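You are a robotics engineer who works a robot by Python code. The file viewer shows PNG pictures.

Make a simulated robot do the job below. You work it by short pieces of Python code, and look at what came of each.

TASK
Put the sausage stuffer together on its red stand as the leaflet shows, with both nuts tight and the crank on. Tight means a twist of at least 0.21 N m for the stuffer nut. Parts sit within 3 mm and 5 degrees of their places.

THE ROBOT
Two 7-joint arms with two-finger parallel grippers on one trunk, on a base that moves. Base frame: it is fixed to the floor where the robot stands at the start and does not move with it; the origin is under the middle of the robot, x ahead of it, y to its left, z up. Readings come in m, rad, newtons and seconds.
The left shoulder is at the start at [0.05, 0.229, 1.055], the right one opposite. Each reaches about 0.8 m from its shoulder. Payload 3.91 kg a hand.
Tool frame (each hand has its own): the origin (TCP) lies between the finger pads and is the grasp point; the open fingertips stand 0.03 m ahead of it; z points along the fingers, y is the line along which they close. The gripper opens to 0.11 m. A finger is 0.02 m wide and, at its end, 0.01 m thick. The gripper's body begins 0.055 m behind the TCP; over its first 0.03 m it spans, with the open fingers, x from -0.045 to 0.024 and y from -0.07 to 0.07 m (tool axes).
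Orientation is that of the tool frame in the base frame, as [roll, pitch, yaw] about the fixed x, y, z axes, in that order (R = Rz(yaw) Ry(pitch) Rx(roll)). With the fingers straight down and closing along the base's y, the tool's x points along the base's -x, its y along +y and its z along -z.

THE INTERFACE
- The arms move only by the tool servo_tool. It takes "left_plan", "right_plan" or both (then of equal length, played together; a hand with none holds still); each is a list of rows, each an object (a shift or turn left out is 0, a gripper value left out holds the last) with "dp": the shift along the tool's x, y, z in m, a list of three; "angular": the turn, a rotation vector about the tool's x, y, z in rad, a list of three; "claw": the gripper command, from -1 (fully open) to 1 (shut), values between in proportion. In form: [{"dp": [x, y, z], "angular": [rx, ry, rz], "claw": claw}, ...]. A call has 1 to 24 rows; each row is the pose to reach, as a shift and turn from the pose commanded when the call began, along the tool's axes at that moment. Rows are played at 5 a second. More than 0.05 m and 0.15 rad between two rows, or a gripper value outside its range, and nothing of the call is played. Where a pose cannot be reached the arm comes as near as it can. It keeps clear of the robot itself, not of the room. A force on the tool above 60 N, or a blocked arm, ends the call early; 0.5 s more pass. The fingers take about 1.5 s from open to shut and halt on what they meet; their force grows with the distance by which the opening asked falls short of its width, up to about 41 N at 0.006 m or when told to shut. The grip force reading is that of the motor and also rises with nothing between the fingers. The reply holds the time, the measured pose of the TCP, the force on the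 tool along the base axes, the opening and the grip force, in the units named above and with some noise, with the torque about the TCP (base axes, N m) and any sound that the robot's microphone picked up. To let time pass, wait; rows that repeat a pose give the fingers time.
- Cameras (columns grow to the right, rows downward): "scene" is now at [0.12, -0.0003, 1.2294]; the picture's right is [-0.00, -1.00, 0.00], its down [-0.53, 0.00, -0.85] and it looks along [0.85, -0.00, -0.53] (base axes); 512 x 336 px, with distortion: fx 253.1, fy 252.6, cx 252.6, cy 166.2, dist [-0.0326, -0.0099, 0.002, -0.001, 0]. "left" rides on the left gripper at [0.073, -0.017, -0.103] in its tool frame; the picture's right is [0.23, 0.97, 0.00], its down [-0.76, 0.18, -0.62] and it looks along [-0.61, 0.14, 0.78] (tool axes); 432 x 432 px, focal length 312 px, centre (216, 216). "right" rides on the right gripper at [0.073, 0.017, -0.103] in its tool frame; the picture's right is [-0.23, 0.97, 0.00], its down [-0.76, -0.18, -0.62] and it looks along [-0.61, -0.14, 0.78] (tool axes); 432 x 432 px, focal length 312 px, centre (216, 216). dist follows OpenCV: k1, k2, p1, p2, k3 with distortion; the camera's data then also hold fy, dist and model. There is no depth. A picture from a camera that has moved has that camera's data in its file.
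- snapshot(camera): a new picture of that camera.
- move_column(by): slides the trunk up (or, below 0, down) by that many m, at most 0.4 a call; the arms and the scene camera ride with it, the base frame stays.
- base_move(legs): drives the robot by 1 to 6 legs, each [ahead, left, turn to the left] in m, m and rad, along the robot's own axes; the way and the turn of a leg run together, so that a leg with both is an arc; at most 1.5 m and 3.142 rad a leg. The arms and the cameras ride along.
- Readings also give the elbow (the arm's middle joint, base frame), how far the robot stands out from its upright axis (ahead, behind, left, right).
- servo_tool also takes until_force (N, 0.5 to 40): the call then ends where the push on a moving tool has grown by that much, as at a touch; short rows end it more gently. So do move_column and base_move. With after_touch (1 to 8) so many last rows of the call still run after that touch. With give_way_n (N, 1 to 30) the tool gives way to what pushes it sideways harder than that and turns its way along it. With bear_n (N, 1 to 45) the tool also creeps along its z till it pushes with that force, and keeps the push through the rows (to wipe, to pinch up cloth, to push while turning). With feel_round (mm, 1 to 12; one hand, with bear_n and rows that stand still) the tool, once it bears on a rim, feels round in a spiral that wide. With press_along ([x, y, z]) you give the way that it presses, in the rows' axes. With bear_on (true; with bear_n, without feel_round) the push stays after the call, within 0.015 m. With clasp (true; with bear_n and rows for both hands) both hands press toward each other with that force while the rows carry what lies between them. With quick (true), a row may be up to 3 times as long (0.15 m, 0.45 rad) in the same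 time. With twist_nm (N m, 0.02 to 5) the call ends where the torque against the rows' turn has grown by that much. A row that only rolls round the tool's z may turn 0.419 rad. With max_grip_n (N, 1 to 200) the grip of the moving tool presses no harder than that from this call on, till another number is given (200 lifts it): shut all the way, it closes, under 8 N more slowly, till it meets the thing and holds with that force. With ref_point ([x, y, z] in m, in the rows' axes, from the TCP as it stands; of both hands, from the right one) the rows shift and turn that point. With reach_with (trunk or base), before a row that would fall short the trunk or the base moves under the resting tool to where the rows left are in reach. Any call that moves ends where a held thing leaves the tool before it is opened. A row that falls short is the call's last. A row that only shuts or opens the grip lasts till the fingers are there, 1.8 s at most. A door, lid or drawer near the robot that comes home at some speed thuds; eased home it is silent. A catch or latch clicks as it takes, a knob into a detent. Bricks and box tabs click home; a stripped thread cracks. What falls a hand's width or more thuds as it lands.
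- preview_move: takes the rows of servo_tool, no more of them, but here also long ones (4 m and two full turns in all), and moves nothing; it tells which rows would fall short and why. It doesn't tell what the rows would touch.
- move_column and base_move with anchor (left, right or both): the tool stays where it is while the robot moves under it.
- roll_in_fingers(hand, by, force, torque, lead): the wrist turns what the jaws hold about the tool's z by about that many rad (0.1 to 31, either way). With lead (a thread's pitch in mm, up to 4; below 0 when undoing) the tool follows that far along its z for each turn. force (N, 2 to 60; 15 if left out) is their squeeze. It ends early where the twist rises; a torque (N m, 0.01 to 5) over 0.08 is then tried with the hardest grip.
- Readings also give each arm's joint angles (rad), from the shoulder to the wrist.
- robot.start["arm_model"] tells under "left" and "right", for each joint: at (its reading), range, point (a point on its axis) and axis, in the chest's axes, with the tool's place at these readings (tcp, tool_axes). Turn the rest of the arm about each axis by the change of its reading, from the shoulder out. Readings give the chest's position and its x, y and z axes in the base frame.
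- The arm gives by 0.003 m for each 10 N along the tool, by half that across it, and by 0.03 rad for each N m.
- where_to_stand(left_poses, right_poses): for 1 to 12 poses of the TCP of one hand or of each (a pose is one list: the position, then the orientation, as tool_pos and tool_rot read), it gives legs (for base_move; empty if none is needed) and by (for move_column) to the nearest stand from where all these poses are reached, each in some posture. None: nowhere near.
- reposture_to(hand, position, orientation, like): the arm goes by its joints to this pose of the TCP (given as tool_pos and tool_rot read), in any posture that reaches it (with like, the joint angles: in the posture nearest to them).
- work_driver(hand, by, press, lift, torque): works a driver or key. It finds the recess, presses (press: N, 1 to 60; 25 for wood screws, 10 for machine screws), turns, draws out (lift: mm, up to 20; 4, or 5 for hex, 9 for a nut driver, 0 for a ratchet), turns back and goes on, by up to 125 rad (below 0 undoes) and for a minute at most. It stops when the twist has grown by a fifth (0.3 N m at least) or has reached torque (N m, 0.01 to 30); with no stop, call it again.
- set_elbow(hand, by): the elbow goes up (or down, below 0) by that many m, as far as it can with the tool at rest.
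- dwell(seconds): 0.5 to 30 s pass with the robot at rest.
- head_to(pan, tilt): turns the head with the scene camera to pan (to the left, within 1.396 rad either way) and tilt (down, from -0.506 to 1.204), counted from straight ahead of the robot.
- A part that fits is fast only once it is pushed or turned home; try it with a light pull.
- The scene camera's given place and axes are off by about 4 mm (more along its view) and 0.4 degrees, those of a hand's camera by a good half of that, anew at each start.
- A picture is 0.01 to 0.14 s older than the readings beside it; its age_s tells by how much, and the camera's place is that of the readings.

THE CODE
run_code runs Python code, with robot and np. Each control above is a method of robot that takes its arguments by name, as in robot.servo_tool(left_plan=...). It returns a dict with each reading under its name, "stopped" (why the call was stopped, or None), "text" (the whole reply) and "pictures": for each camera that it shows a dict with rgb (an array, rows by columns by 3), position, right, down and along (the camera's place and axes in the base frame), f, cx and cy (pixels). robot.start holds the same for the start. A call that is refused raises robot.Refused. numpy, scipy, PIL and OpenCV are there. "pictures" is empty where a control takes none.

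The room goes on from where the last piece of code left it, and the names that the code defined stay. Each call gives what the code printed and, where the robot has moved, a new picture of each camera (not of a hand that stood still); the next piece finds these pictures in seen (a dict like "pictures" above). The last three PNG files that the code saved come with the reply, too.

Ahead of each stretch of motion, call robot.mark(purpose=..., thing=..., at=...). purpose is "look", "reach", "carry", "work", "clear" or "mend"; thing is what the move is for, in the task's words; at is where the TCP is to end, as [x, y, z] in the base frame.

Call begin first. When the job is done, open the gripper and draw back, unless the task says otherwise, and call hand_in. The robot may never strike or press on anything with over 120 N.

Request:
begin()

```text
The code runs in /workdir/runs/start0.
time: 0.0
left_tool_pos: [0.3316, 0.123, 1.0865]
left_tool_rot: [3.141, 0.0, -3.14]
left_wrist_force: [-0.4, 0.0, 0.1]
left_ft_torque: [0.02, 0.0, 0.02]
left_width: 0.1098
left_finger_force: 0.0
left_joint angles: [2.035, 0.651, -1.33, 1.962, 2.138, -1.88, 1.449]
left_elbow: [0.2813, 0.4034, 1.1756]
right_tool_pos: [0.3687, -0.1936, 1.0791]
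right_tool_rot: [3.14, 0.0, -3.141]
right_wrist_force: [0.6, -0.4, -0.7]
right_ft_torque: [0.0, 0.03, -0.01]
right_width: 0.1099
right_finger_force: 0.1
right_joint angles: [1.897, 0.812, -1.239, 1.908, -1.134, 2.011, -1.908]
right_elbow: [0.2611, -0.4421, 1.1332]
trunk travel left (down, up): [-0.275, 0.228]
robot x, y, heading: [-0.0037, -0.0046, -0.0]
stands out: [0.414, 0.295, 0.465, 0.508]
chest position: [-0.0009, -0.0003, 1.0555]
chest axes: [[1.0, 0.0, 0.0], [0.0, 1.0, 0.0], [0.0, 0.0, 1.0]]
head pan, tilt: [-0.003, 0.555]
at 0 s; pictures: scene, right, left
```

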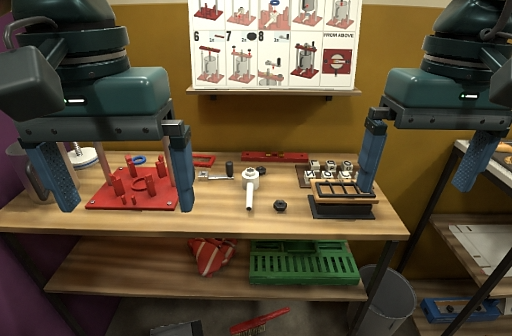

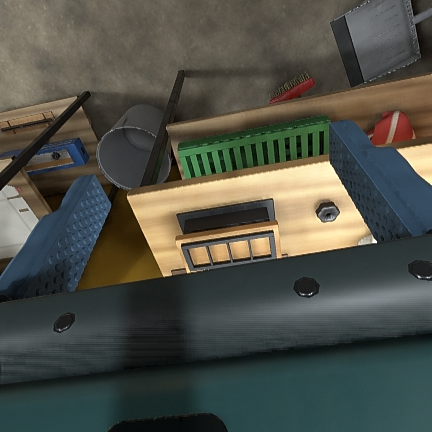

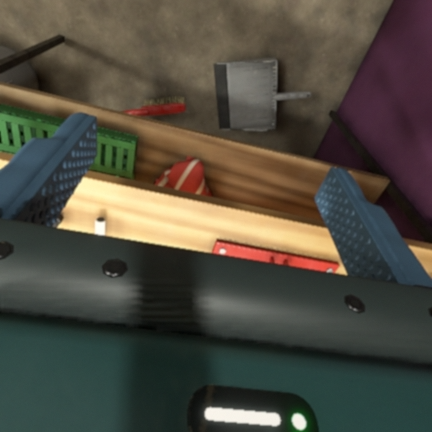

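```python
import os, json
from PIL import Image
import cv2
print(os.getcwd())
print({k:(v if k not in('pictures','text','arm_model') else '...') for k,v in robot.start.items()})
print(robot.start['arm_model'])
p=robot.start['pictures']['scene']
print({k:v for k,v in p.items() if k!='rgb'})
def crop(p,box,s=4,name='c.png'):
    im=Image.fromarray(p['rgb'] if isinstance(p,dict) else p).crop(box)
    im=im.resize((int(im.width*s),int(im.height*s)),Image.LANCZOS); im.save(name)
crop(p,(0,130,256,240),5,'a.png')
crop(p,(170,130,400,240),5,'b.png')
crop(p,(180,0,370,100),6,'c.png')
```

```text
/workdir/runs/start0
{'stopped': None, 'text': '...', 'time': 0.0, 'left_tool_pos': [0.3316, 0.123, 1.0865], 'left_tool_rot': [3.141, 0.0, -3.14], 'left_wrist_force': [-0.4, 0.0, 0.1], 'left_ft_torque': [0.02, 0.0, 0.02], 'left_width': 0.1098, 'left_finger_force': 0.0, 'left_joint angles': [2.035, 0.651, -1.33, 1.962, 2.138, -1.88, 1.449], 'left_elbow': [0.2813, 0.4034, 1.1756], 'right_tool_pos': [0.3687, -0.1936, 1.0791], 'right_tool_rot': [3.14, 0.0, -3.141], 'right_wrist_force': [0.6, -0.4, -0.7], 'right_ft_torque': [0.0, 0.03, -0.01], 'right_width': 0.1099, 'right_finger_force': 0.1, 'right_joint angles': [1.897, 0.812, -1.239, 1.908, -1.134, 2.011, -1.908], 'right_elbow': [0.2611, -0.4421, 1.1332], 'trunk travel left (down, up)': [-0.275, 0.228], 'robot x, y, heading': [-0.0037, -0.0046, -0.0], 'stands out': [0.414, 0.295, 0.465, 0.508], 'chest position': [-0.0009, -0.0003, 1.0555], 'chest axes': [[1.0, 0.0, 0.0], [0.0, 1.0, 0.0], [0.0, 0.0, 1.0]], 'head pan, tilt': [-0.003, 0.555], 'pictures': '...', 'arm_model': '...'}
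{'left': {'at': [2.0347, 0.65048, -1.33081, 1.96192, 2.13733, -1.88024, 1.44827], 'range': [[-1.15192, 2.96706], [-0.40143, 2.56563], [-2.56563, 2.56563], [0.03491, 2.51327], [-2.86234, 2.86234], [-2.00713, 2.00713], [-3.00197, 3.00197]], 'point': [[0.05, 0.1646, 0.0], [0.05, 0.229, 0.0], [0.1162, 0.2853, 0.0331], [0.279, 0.4013, 0.1199], [0.3066, 0.3158, 0.1593], [0.3304, 0.123, 0.2213], [0.3303, 0.123, 0.1663]], 'axis': [[0.0, -1.0, 0.0], [-0.4474, 0.0, 0.8943], [-0.7117, -0.6056, -0.356], [0.5634, -0.1892, -0.8043], [-0.1167, 0.9455, -0.3041], [-0.9925, -0.1222, 0.0008], [0.0009, -0.0003, 1.0]], 'slides': [False, False, False, False, False, False, False], 'tcp': [0.3302, 0.123, 0.0313], 'tool_axes': [[-1.0, 0.0, 0.0009], [0.0, 1.0, 0.0003], [-0.0009, 0.0003, -1.0]]}, 'right': {'at': [1.897, 0.81123, -1.23936, 1.90799, -1.13411, 2.00992, -1.90712], 'range': [[-1.15192, 2.96706], [-0.40143, 2.56563], [-2.56563, 2.56563], [0.03491, 2.51327], [-2.86234, 2.86234], [-2.00713, 2.00713], [-3.00197, 3.00197]], 'point': [[0.05, -0.1646, 0.0], [0.05, -0.229, 0.0], [0.1107, -0.2964, 0.0205], [0.2631, -0.4408, 0.079], [0.3077, -0.3681, 0.1275], [0.3686, -0.1938, 0.2142], [0.3686, -0.1938, 0.1592]], 'axis': [[0.0, -1.0, 0.0], [0.3205, 0.0, -0.9472], [0.6523, -0.7251, 0.2207], [-0.5266, -0.2241, 0.82], [0.2987, 0.8544, 0.4253], [-0.944, 0.3301, -0.0002], [0.0002, 0.0001, -1.0]], 'slides': [False, False, False, False, False, False, False], 'tcp': [0.3687, -0.1938, 0.0242], 'tool_axes': [[-1.0, 0.0001, -0.0002], [0.0001, 1.0, 0.0001], [0.0002, 0.0001, -1.0]]}}
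{'position': array([ 1.2000e-01, -3.0000e-04,  1.2294e+00]), 'right': array([-0.0043, -1.    ,  0.    ]), 'down': array([-0.5277,  0.0022, -0.8494]), 'along': array([ 0.8494, -0.0036, -0.5277]), 'f': 253.1, 'cx': 252.6, 'cy': 166.2, 'fy': 252.6, 'dist': array([-0.0326, -0.0099,  0.002 , -0.001 ,  0.    ]), 'model': 'radial', 'age_s': 0.113}
at 0 s; pictures: a.png, b.png, c.png
```

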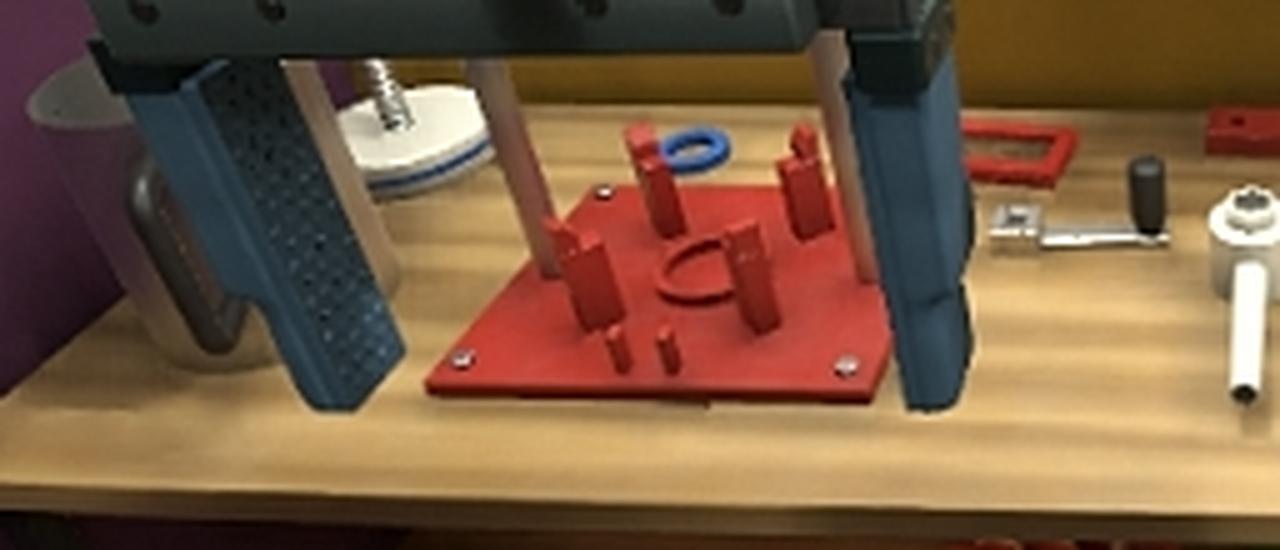

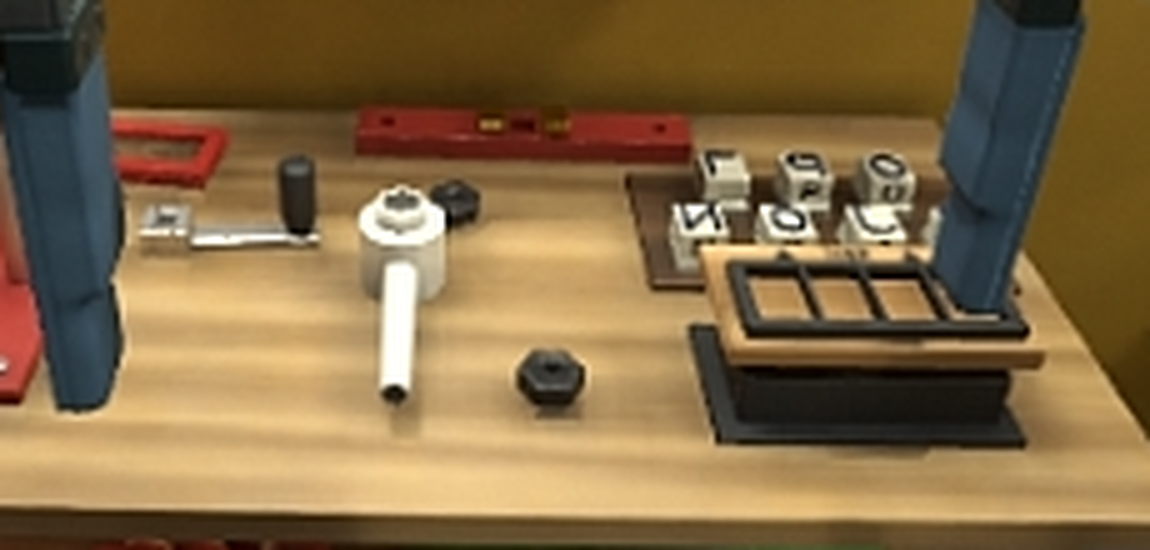

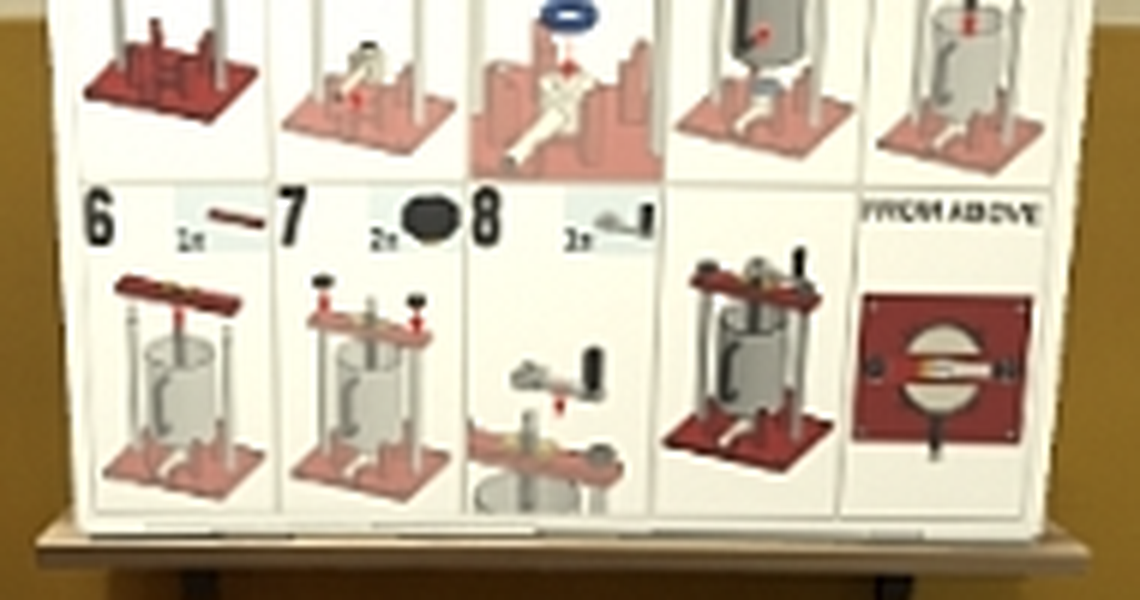

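```python
robot.mark(purpose="look", thing="leaflet", at=[0.3316,0.123,1.0865])
r=robot.head_to(pan=-0.08,tilt=0.08)
print(r['text'])
r=robot.snapshot(camera='scene'); p=r['pictures']['scene']; pleaf=p
print({k:v for k,v in p.items() if k!='rgb'})
crop(p,(150,50,360,230),6,'a.png')
```

```text
time: 1.3
left_tool_pos: [0.3316, 0.123, 1.0865]
left_tool_rot: [3.141, 0.0, -3.14]
left_wrist_force: [-0.3, -0.7, -0.6]
left_ft_torque: [-0.04, 0.0, -0.01]
left_width: 0.1098
left_finger_force: 0.2
left_joint angles: [2.035, 0.651, -1.33, 1.962, 2.138, -1.88, 1.449]
left_elbow: [0.2813, 0.4034, 1.1756]
right_tool_pos: [0.3687, -0.1936, 1.0791]
right_tool_rot: [3.14, 0.0, -3.141]
right_wrist_force: [0.4, 0.3, 0.5]
right_ft_torque: [0.01, -0.04, 0.0]
right_width: 0.1099
right_finger_force: 0.0
right_joint angles: [1.897, 0.812, -1.239, 1.908, -1.134, 2.011, -1.908]
right_elbow: [0.2611, -0.4421, 1.1332]
trunk travel left (down, up): [-0.275, 0.228]
robot x, y, heading: [-0.0037, -0.0046, -0.0]
stands out: [0.414, 0.295, 0.465, 0.508]
chest position: [-0.0009, -0.0003, 1.0555]
chest axes: [[1.0, 0.0, 0.0], [0.0, 1.0, 0.0], [0.0, 0.0, 1.0]]
head pan, tilt: [-0.079, 0.082]
{'position': array([ 0.122 , -0.0073,  1.2737]), 'right': array([-0.0785, -0.9969,  0.    ]), 'down': array([-0.0819,  0.0064, -0.9966]), 'along': array([ 0.9935, -0.0782, -0.0822]), 'f': 253.1, 'cx': 252.6, 'cy': 166.2, 'fy': 252.6, 'dist': array([-0.0326, -0.0099,  0.002 , -0.001 ,  0.    ]), 'model': 'radial', 'age_s': 0.1}
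at 1 s; pictures: scene, a.png
```

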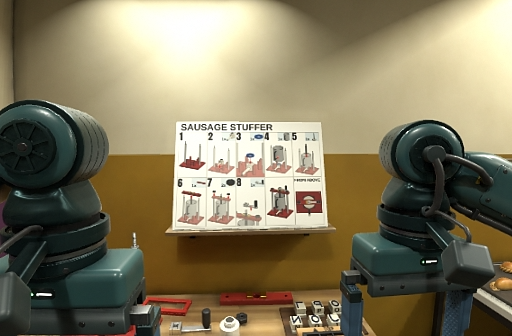

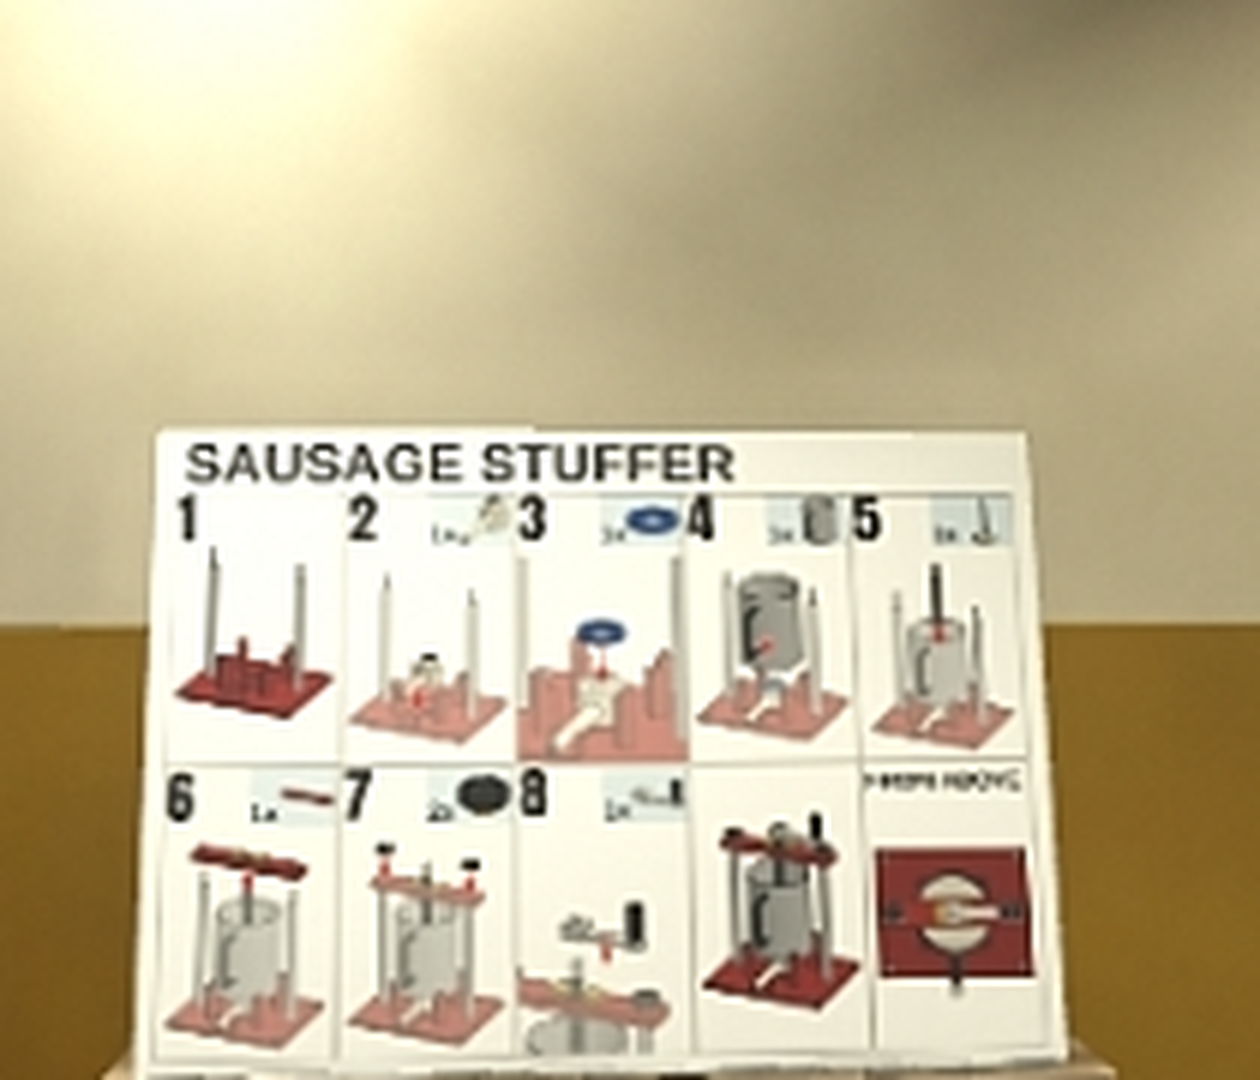

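```python
def snap(cam,n=4):
    ps=[robot.snapshot(camera=cam)['pictures'][cam] for i in range(n)]
    p=dict(ps[-1]); p['rgb']=np.mean([q['rgb'].astype(float) for q in ps],0).round().astype(np.uint8)
    return p
pleaf=snap('scene',8)
crop(pleaf,(172,128,252,180),15,'a.png')
crop(pleaf,(245,128,328,180),15,'b.png')
crop(pleaf,(230,176,330,230),13,'c.png')
```

```text
at 1 s; pictures: a.png, b.png, c.png
```

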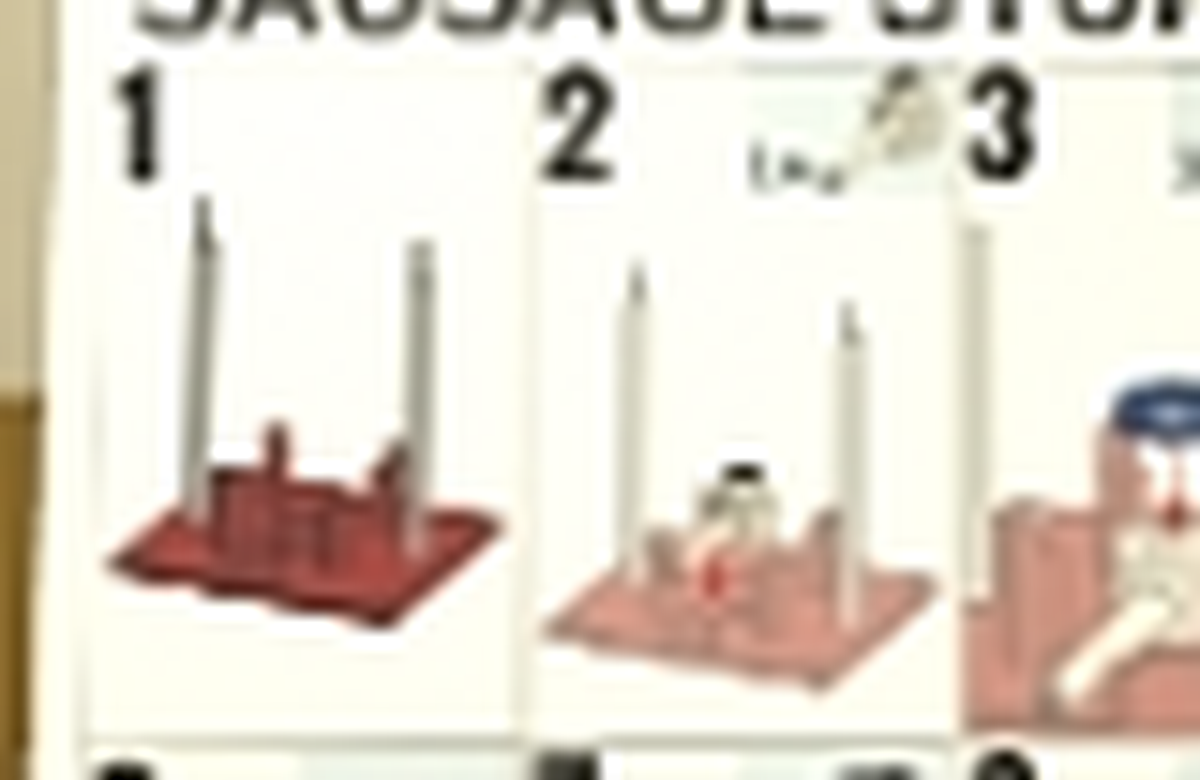

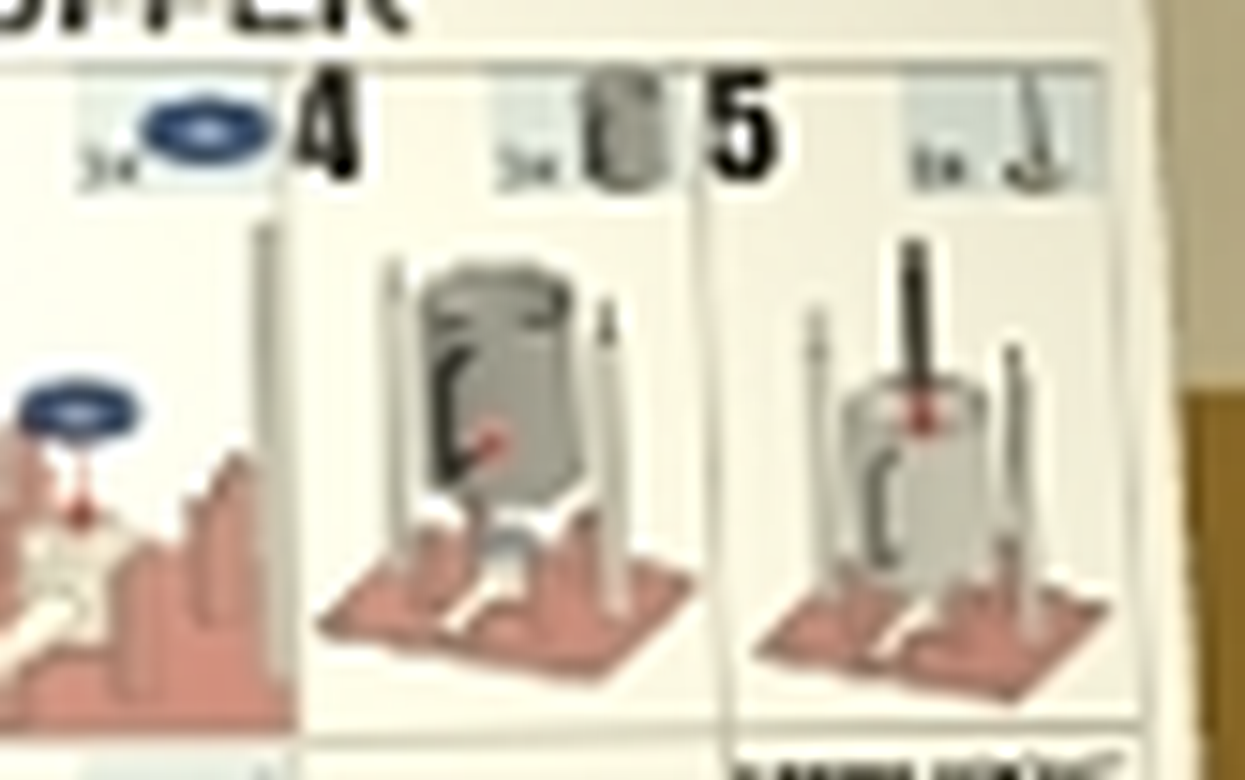

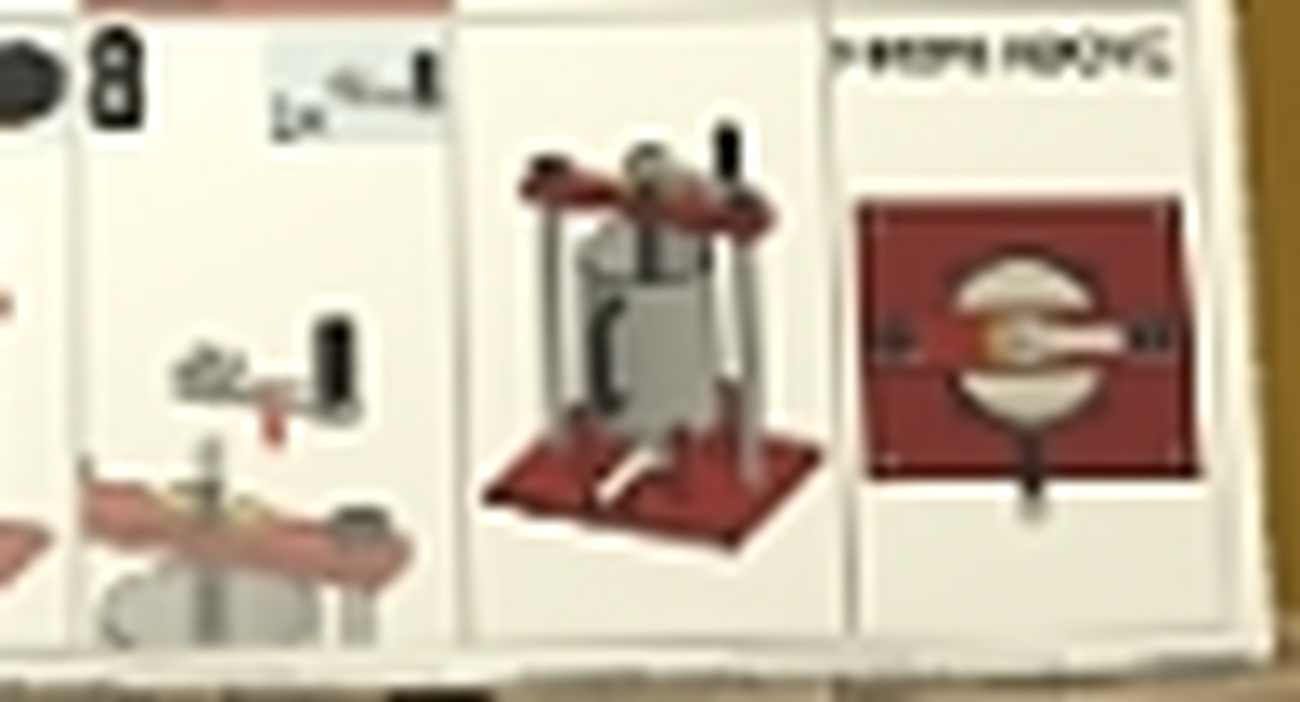

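```python
from scipy.spatial.transform import Rotation as Rot
from scipy.optimize import least_squares
np.set_printoptions(precision=4,suppress=True,linewidth=160)
def Kd(p):
    K=np.array([[p['f'],0,p['cx']],[0,p.get('fy',p['f']),p['cy']],[0,0,1.]])
    return K,np.array(p.get('dist',np.zeros(5)),float)
def Rc(p):
    M=np.array([p['right'],p['down'],p['along']],float).T
    U,S,Vt=np.linalg.svd(M); return U@Vt
def ray(p,u,v):
    K,d=Kd(p); x=cv2.undistortPoints(np.array([[[u,v]]],float),K,d)[0,0]
    r=Rc(p)@np.array([x[0],x[1],1.]); return np.array(p['position'],float),r/np.linalg.norm(r)
def onz(p,u,v,z):
    o,r=ray(p,u,v); return o+r*(z-o[2])/r[2]
def proj(p,X):
    X=np.atleast_2d(np.array(X,float)); K,d=Kd(p)
    Xc=(X-np.array(p['position']))@Rc(p)
    return cv2.projectPoints(Xc.reshape(-1,1,3),np.zeros(3),np.zeros(3),K,d)[0].reshape(-1,2)
def tri(obs):
    A=np.zeros((3,3));b=np.zeros(3)
    for p,u,v in obs:
        o,r=ray(p,u,v); M=np.eye(3)-np.outer(r,r); A+=M; b+=M@o
    X=np.linalg.solve(A,b)
    return X,[np.round(proj(p,X)[0]-[u,v],1) for p,u,v in obs]
S0=robot.start['pictures']['scene'];R0=robot.start['pictures']['right'];L0=robot.start['pictures']['left']
print({k:v for k,v in R0.items() if k!='rgb'})
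print('nut',tri([(S0,280.4,203.8),(R0,328,211)]))
print('tube end',tri([(S0,249,208.4),(L0,101,218)]))
print('corner',tri([(S0,411,234),(R0,128,190)]))
print('stand FL',tri([(S0,85.5,206.5),(L0,338,266)]))
print('stand FR',tri([(S0,174,208.5),(L0,217,241)]))
```

```text
{'position': array([ 0.2962, -0.1772,  1.1818]), 'right': array([0.2268, 0.9739, 0.0009]), 'down': array([ 0.7619, -0.1779,  0.6229]), 'along': array([ 0.6068, -0.1406, -0.7823]), 'f': 311.9, 'cx': 216.0, 'cy': 216.0, 'age_s': 0.101}
nut (array([ 0.622 , -0.0747,  0.8018]), [array([0.2, 0.4]), array([0.5, 0.6])])
tube end (array([0.5822, 0.0056, 0.8247]), [array([ 0.3, -0.6]), array([ 0.7, -0.8])])
corner (array([ 0.5118, -0.3574,  0.8064]), [array([-0., -0.]), array([-0., -0.])])
stand FL (array([0.6135, 0.4208, 0.8055]), [array([ 2.5, -1.1]), array([ 3.3, -1.1])])
stand FR (array([0.596 , 0.1892, 0.8143]), [array([ 0.9, -1. ]), array([ 1.5, -1.4])])
at 1 s; pictures: none, as the robot has not moved
```

```python
for n,(u,v,z) in dict(elbow=(250.5,186,0.80),elbowtop=(250.5,170,0.85),nut2=(261,170.5,0.81),crank=(203,174,0.81),crankh=(229.5,176,0.81),barL=(242,154,0.815),barR=(308,155,0.815),seal=(139,159.5,0.805),piston=(80,155,0.82),barrel=(52,196,0.80),ring=(142,184,0.81),colL=(110,185,0.81),colR=(175,186,0.81),frame=(205,162,0.80),backedge=(230,151,0.8),FR=(411,234,0.8),FL=(0,227,0.8),BR=(358,154,0.8),left=(20,193,0.8)).items():
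    print(n,onz(S0,u,v,z))
print(tri([(S0,189,88),(pleaf,174,229)]),tri([(S0,354,88),(pleaf,328,227)]))
print(tri([(S0,186,90),(pleaf,165,233)]),tri([(S0,361,92),(pleaf,336,231)]))
crop(pleaf,(100,220,380,336),4.5,'a.png')
```

```text
elbow [0.7039 0.0032 0.8   ]
elbowtop [0.7107 0.003  0.85  ]
nut2 [ 0.77   -0.0288  0.81  ]
crank [0.7515 0.1455 0.81  ]
crankh [0.7404 0.0653 0.81  ]
barL [0.8651 0.0322 0.815 ]
barR [ 0.8576 -0.1891  0.815 ]
seal [0.8479 0.3762 0.805 ]
piston [0.8546 0.5774 0.82  ]
barrel [0.6589 0.5513 0.8   ]
ring [0.7011 0.3108 0.81  ]
colL [0.6965 0.401  0.81  ]
colR [0.6912 0.2141 0.81  ]
frame [0.8383 0.154  0.8   ]
backedge [0.9143 0.0768 0.8   ]
FR [ 0.5176 -0.3629  0.8   ]
FL [0.5386 0.6052 0.8   ]
BR [ 0.8916 -0.3743  0.8   ]
left [0.6719 0.6574 0.8   ]
(array([0.702 , 0.1354, 1.08  ]), [array([ 2.9, -0.6]), array([-2.9,  0.7])]) (array([ 0.6715, -0.2238,  1.0871]), [array([0.2, 0. ]), array([-0.2, -0. ])])
(array([0.6809, 0.144 , 1.0798]), [array([0.1, 0. ]), array([-0.1, -0. ])]) (array([ 0.6578, -0.2363,  1.0821]), [array([0.7, 0.1]), array([-0.6, -0.1])])
at 1 s; pictures: a.png
```

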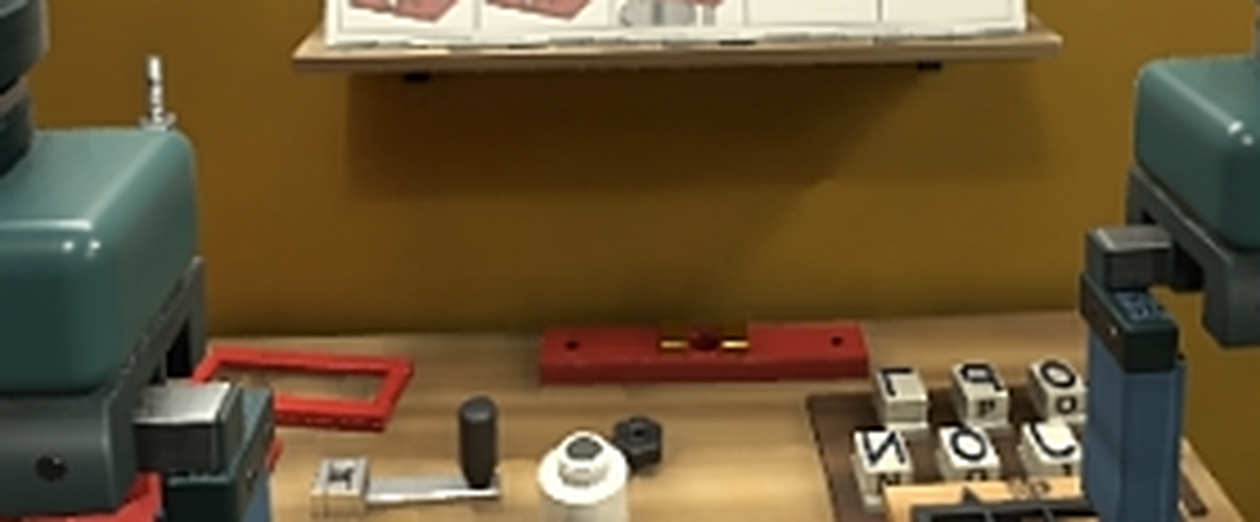

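```python
print('purple wall floor',onz(L0,335,110,0),onz(L0,393,0,0),onz(S0,104,335,0),onz(S0,120,300,0))
print('dustpan',onz(L0,216,63,0),onz(L0,276,60,0),onz(L0,310,96,0.03),'brush',onz(L0,185,100,0.02),'bucket',onz(R0,130,105,0.25))
print('legs',onz(L0,62,38,0),onz(L0,332,112,0),onz(R0,181,72,0))
D=[np.pi,0,np.pi]
print(robot.where_to_stand(right_poses=[[0.70,0,0.83]+D,[0.70,0.31,0.84]+D,[0.70,0.31,1.15]+D,[0.70,0.40,1.08]+D],left_poses=[[0.70,0.31,1.25]+D,[0.66,0.55,0.95]+D]))
print(robot.where_to_stand(right_poses=[[0.86,-0.08,0.82]+D]))
print(robot.where_to_stand(left_poses=[[0.85,0.376,0.82]+D,[0.85,0.58,1.05]+D]))
crop(L0,(0,0,432,300),2.5,'a.png'); crop(R0,(0,0,432,300),2.5,'b.png')
```

```text
purple wall floor [0.5695 0.6484 0.    ] [0.2081 0.6659 0.    ] [0.6611 0.666  0.    ] [0.828  0.6622 0.    ]
dustpan [0.5124 0.1659 0.    ] [0.4552 0.3674 0.    ] [0.5353 0.5226 0.03  ] brush [0.6568 0.082  0.02  ] bucket [ 0.5496 -0.4981  0.25  ]
legs [ 0.5553 -0.3542  0.    ] [0.5792 0.6407 0.    ] [ 0.5498 -0.3625  0.    ]
{'stopped': None, 'text': 'legs: None\nby: None', 'legs': None, 'by': None, 'pictures': {}}
{'stopped': None, 'text': 'legs: [[0.225, 0.0, 0.0], [0.0, 0.0, 0.524]]\nby: 0.0', 'legs': [[0.225, 0.0, 0.0], [0.0, 0.0, 0.524]], 'by': 0.0, 'pictures': {}}
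{'stopped': None, 'text': 'legs: [[0.225, 0.075, 0.0], [0.0, 0.0, -0.524]]\nby: 0.1', 'legs': [[0.225, 0.075, 0.0], [0.0, 0.0, -0.524]], 'by': 0.1, 'pictures': {}}
at 1 s; pictures: scene, a.png, b.png
```

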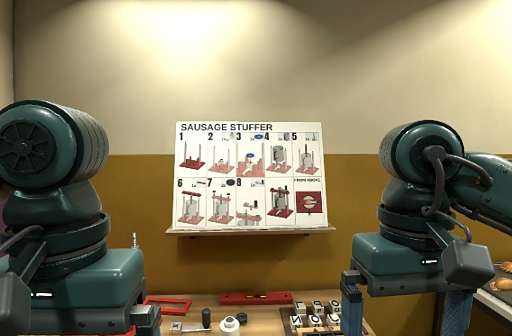

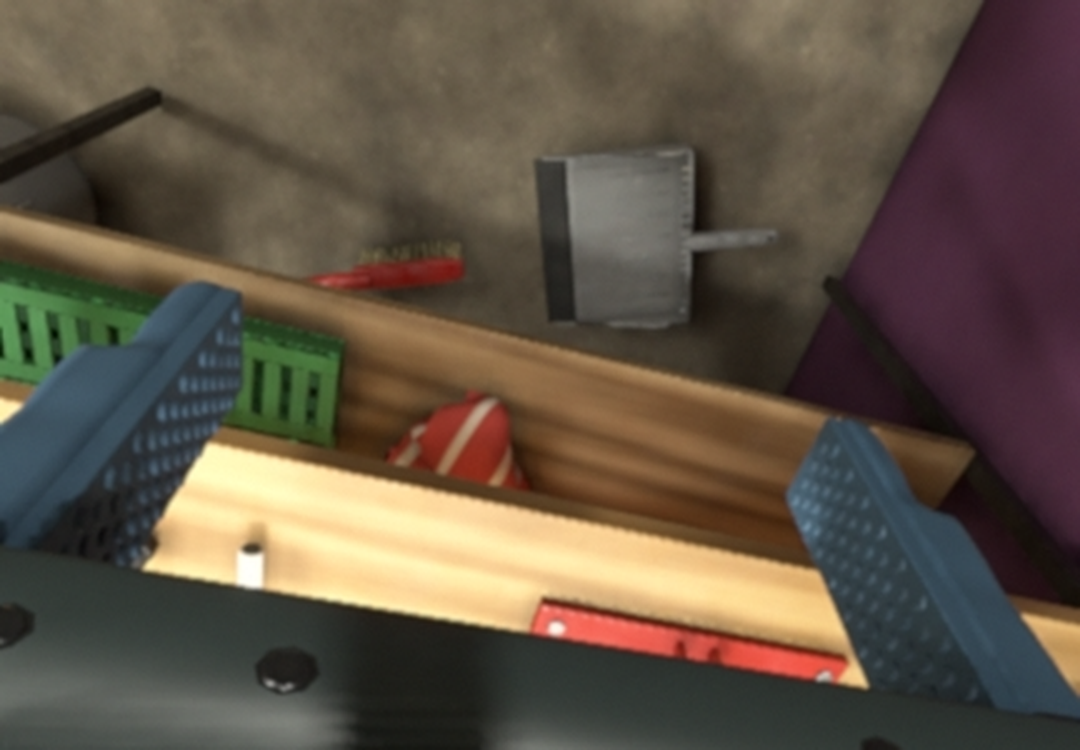

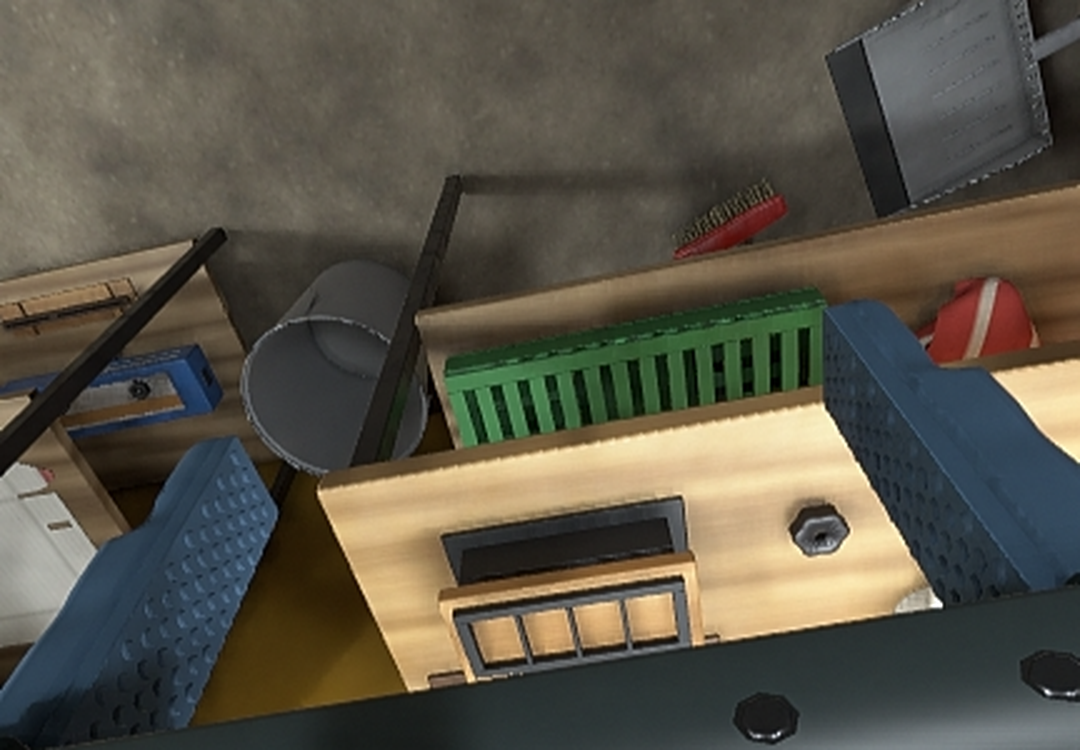

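```python
robot.mark(purpose="look", thing="bench and floor in front of the base", at=[0.3316,0.123,1.0865])
r=robot.head_to(pan=0.0,tilt=0.95)
S1=snap('scene',3); print(S1['position'])
crop(S1,(0,0,512,336),2.5,'a.png')
```

```text
[ 0.1028 -0.      1.1967]
at 3 s; pictures: scene, a.png
```

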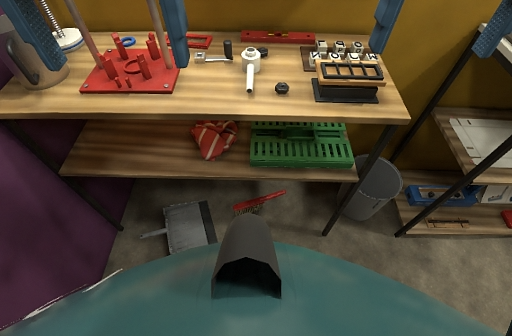

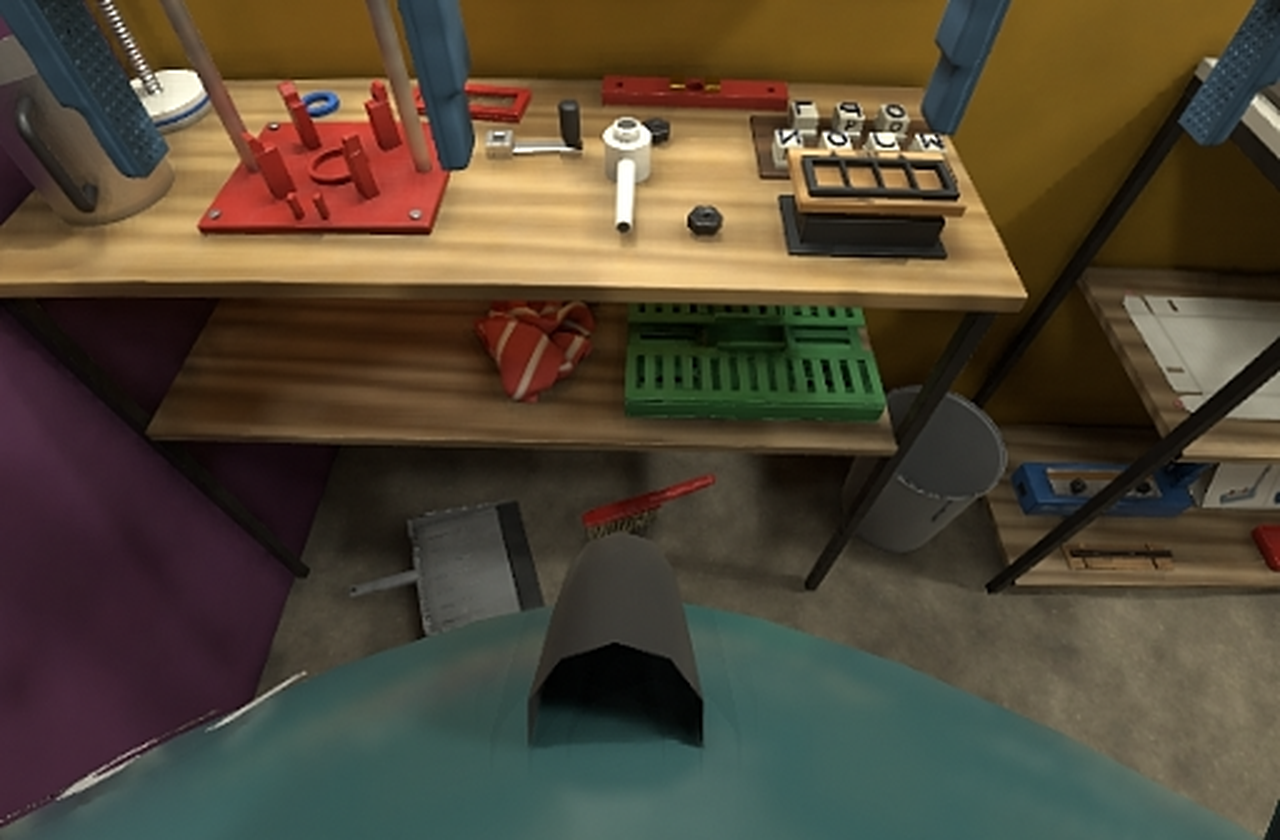

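```python
AM=robot.start['arm_model']
def fk(h,q,chest=None,full=False):
    m=AM[h]; R=np.eye(3); t=np.zeros(3); pts=[]
    for i in range(7):
        a=np.array(m['axis'][i]);a=a/np.linalg.norm(a); p=np.array(m['point'][i])
        pts.append(R@p+t)
        Ri=Rot.from_rotvec(a*(q[i]-m['at'][i])).as_matrix()
        t=R@(p-Ri@p)+t; R=R@Ri
    P=R@np.array(m['tcp'])+t; Rt=R@np.array(m['tool_axes']).T
    pts=np.array(pts)
    if chest is not None:
        c,A=chest; P=A@P+c; Rt=A@Rt; pts=pts@A.T+c
    return (P,Rt,pts) if full else (P,Rt)
for q4 in (0.035,0.2,0.4,0.6,0.8):
    q=list(AM['left']['at']);q[3]=q4
    P,Rt,pts=fk('left',q,full=True); print(q4,np.linalg.norm(pts[5]-pts[1]))
f=2.5
def s1(x,y): return (S1,(x+.5)/f-.5,(y+.5)/f-.5)
print('nut',tri([(S0,280.4,203.8),(R0,327.5,211),s1(705,216)]))
print('edge FR',tri([(S0,411,234),(R0,127.5,194),s1(1026,296)]))
print('screwFR',tri([(S0,169,203),(L0,222,251),s1(415,214)]))
print('screwFL',tri([(S0,92,201.3),(L0,329.6,270.3),s1(215,213)]))
```

```text
0.035 0.6105720487323133
0.2 0.610911452095999
0.4 0.6057548850879744
0.6 0.5945475089537314
0.8 0.5774014023722244
nut (array([ 0.6211, -0.0742,  0.8056]), [array([ 0.1, -0.5]), array([2.1, 1.6]), array([0.8, 1.8])])
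edge FR (array([ 0.524 , -0.3651,  0.7964]), [array([-1., -1.]), array([ 0.4, -0.1]), array([1.1, 0.9])])
screwFR (array([0.5951, 0.1986, 0.8341]), [array([ 0.6, -1.5]), array([ 2.5, -2.3]), array([ 0.9, -0.2])])
screwFL (array([0.5953, 0.3855, 0.8382]), [array([ 1.5, -1.2]), array([ 3.7, -1.4]), array([ 1.3, -0.1])])
at 3 s; pictures: none, as the robot has not moved
```

```python
robot.mark(purpose="reach", thing="sausage stuffer parts on the bench", at=[0.48,0.21,1.0865])
r=robot.base_move(legs=[[0.15,0.09,0]])
print(r['text'])
r=robot.head_to(pan=0.3,tilt=0.72)
S2=snap('scene',4); L2=snap('left',4); R2=snap('right',4)
print(S2['position'])
crop(S2,(0,0,512,336),2.5,'a.png')
```

```text
time: 4.6
left_tool_pos: [0.4752, 0.2123, 1.0865]
left_tool_rot: [3.14, -0.001, -3.138]
left_wrist_force: [0.2, 0.0, 0.3]
left_ft_torque: [-0.04, 0.0, 0.0]
left_width: 0.1098
left_finger_force: 0.2
left_joint angles: [2.035, 0.651, -1.33, 1.962, 2.138, -1.88, 1.449]
left_elbow: [0.4228, 0.4893, 1.1761]
right_tool_pos: [0.5162, -0.1044, 1.0789]
right_tool_rot: [3.14, 0.0, -3.137]
right_wrist_force: [0.3, 0.1, 0.3]
right_ft_torque: [0.03, -0.02, -0.01]
right_width: 0.1099
right_finger_force: 0.1
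right_joint angles: [1.897, 0.812, -1.239, 1.908, -1.134, 2.011, -1.908]
right_elbow: [0.4141, -0.3542, 1.1336]
trunk travel left (down, up): [-0.275, 0.228]
robot x, y, heading: [0.1457, 0.0877, 0.001]
stands out: [0.414, 0.295, 0.466, 0.508]
chest position: [0.1466, 0.0888, 1.0539]
chest axes: [[1.0, 0.004, -0.0003], [-0.004, 1.0, -0.0002], [0.0003, 0.0002, 1.0]]
head pan, tilt: [-0.002, 0.949]
[0.257  0.114  1.2149]
at 6 s; pictures: scene, right, left, a.png
```

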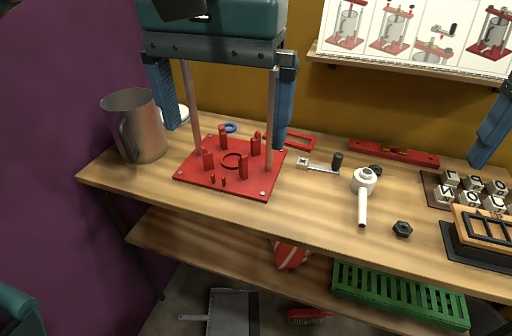

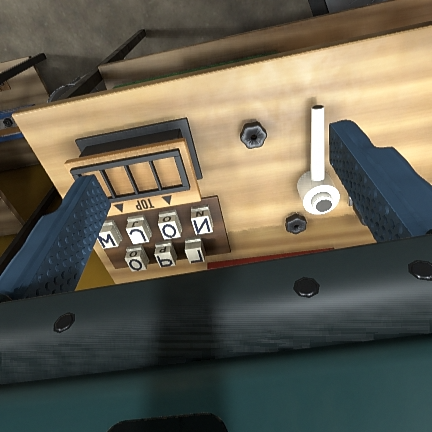

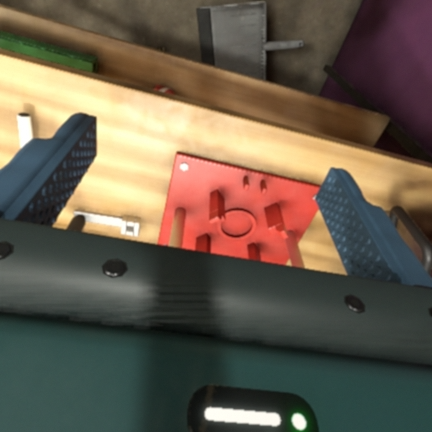

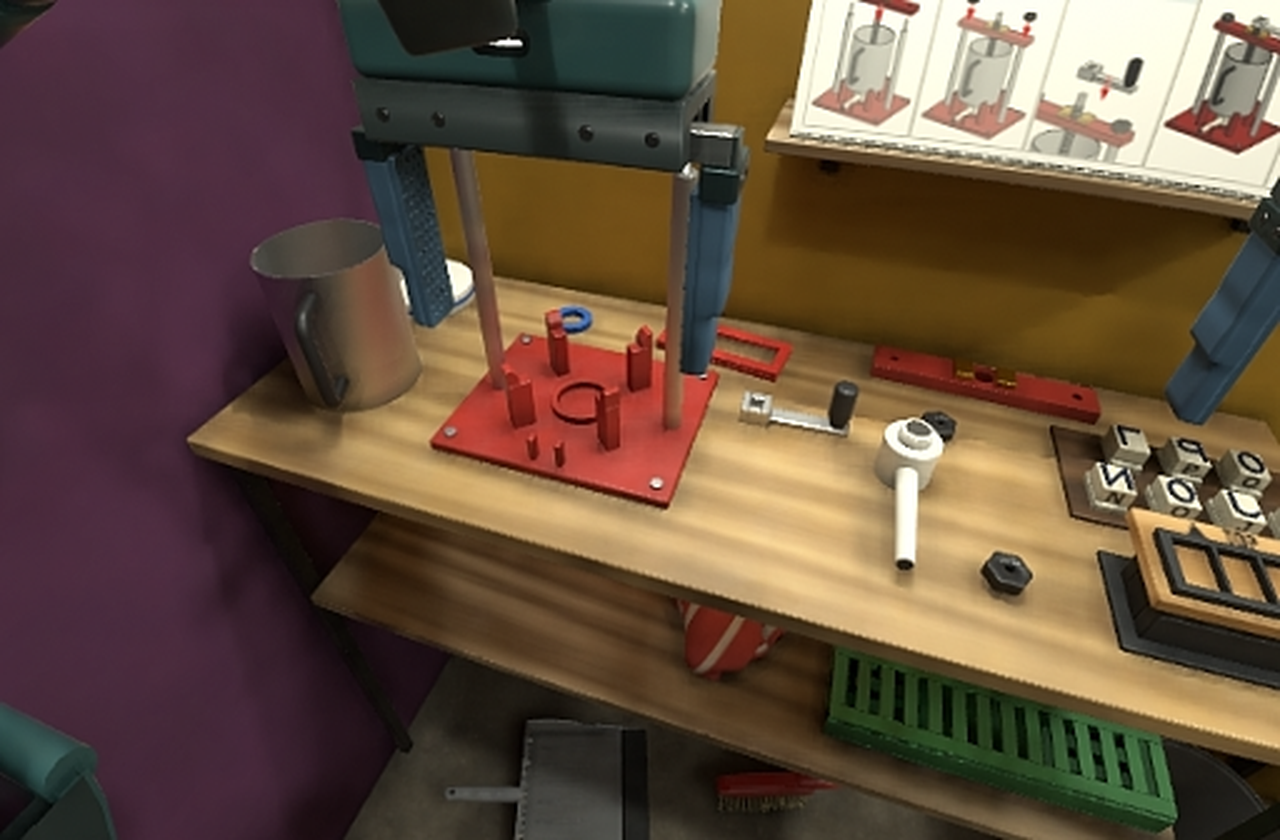

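```python
from PIL import ImageDraw
def zoom(p,box,s=8,step=10,pts=None,lines=None,gain=1.0,gamma=1.0):
    x0,y0,x1,y1=[int(round(b)) for b in box]
    a=p['rgb']
    if gain!=1 or gamma!=1: a=np.clip(255*(a/255.*gain)**gamma,0,255).astype(np.uint8)
    im=Image.fromarray(a).crop((x0,y0,x1,y1)).resize((int((x1-x0)*s),int((y1-y0)*s)),Image.BICUBIC)
    d=ImageDraw.Draw(im)
    T=lambda u,v:((u-x0+.5)*s,(v-y0+.5)*s)
    if step:
        for u in range(-(-x0//step)*step,x1,step):
            x=T(u,0)[0]; d.line([(x,0),(x,8)],fill=(0,255,255)); d.text((x+2,8),str(u),fill=(0,255,255))
            for v in range(-(-y0//step)*step,y1,step):
                y=T(0,v)[1]; d.rectangle([x-.5,y-.5,x+.5,y+.5],fill=(0,255,255))
        for v in range(-(-y0//step)*step,y1,step):
            y=T(0,v)[1]; d.line([(0,y),(8,y)],fill=(0,255,255)); d.text((10,y-5),str(v),fill=(0,255,255))
    for u,v in (pts if pts is not None else []):
        x,y=T(u,v); d.line([(x-5,y),(x+5,y)],fill=(0,255,0)); d.line([(x,y-5),(x,y+5)],fill=(0,255,0))
    for L in (lines or []):
        d.line([T(u,v) for u,v in L],fill=(0,255,0),width=1)
    return im
def mont(ims,name='a.png',cols=None):
    cols=cols or len(ims); rows=-(-len(ims)//cols)
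    w=max(i.width for i in ims);h=max(i.height for i in ims)
    M=Image.new('RGB',(cols*(w+4),rows*(h+4)))
    for k,i in enumerate(ims): M.paste(i,((k%cols)*(w+4),(k//cols)*(h+4)))
    M.save(name)
zoom(S2,(165,115,295,210),10).save('a.png')
zoom(L2,(150,140,330,275),7).save('b.png')
zoom(S0,(80,140,190,215),12).save('c.png')
```

```text
at 6 s; pictures: a.png, b.png, c.png
```

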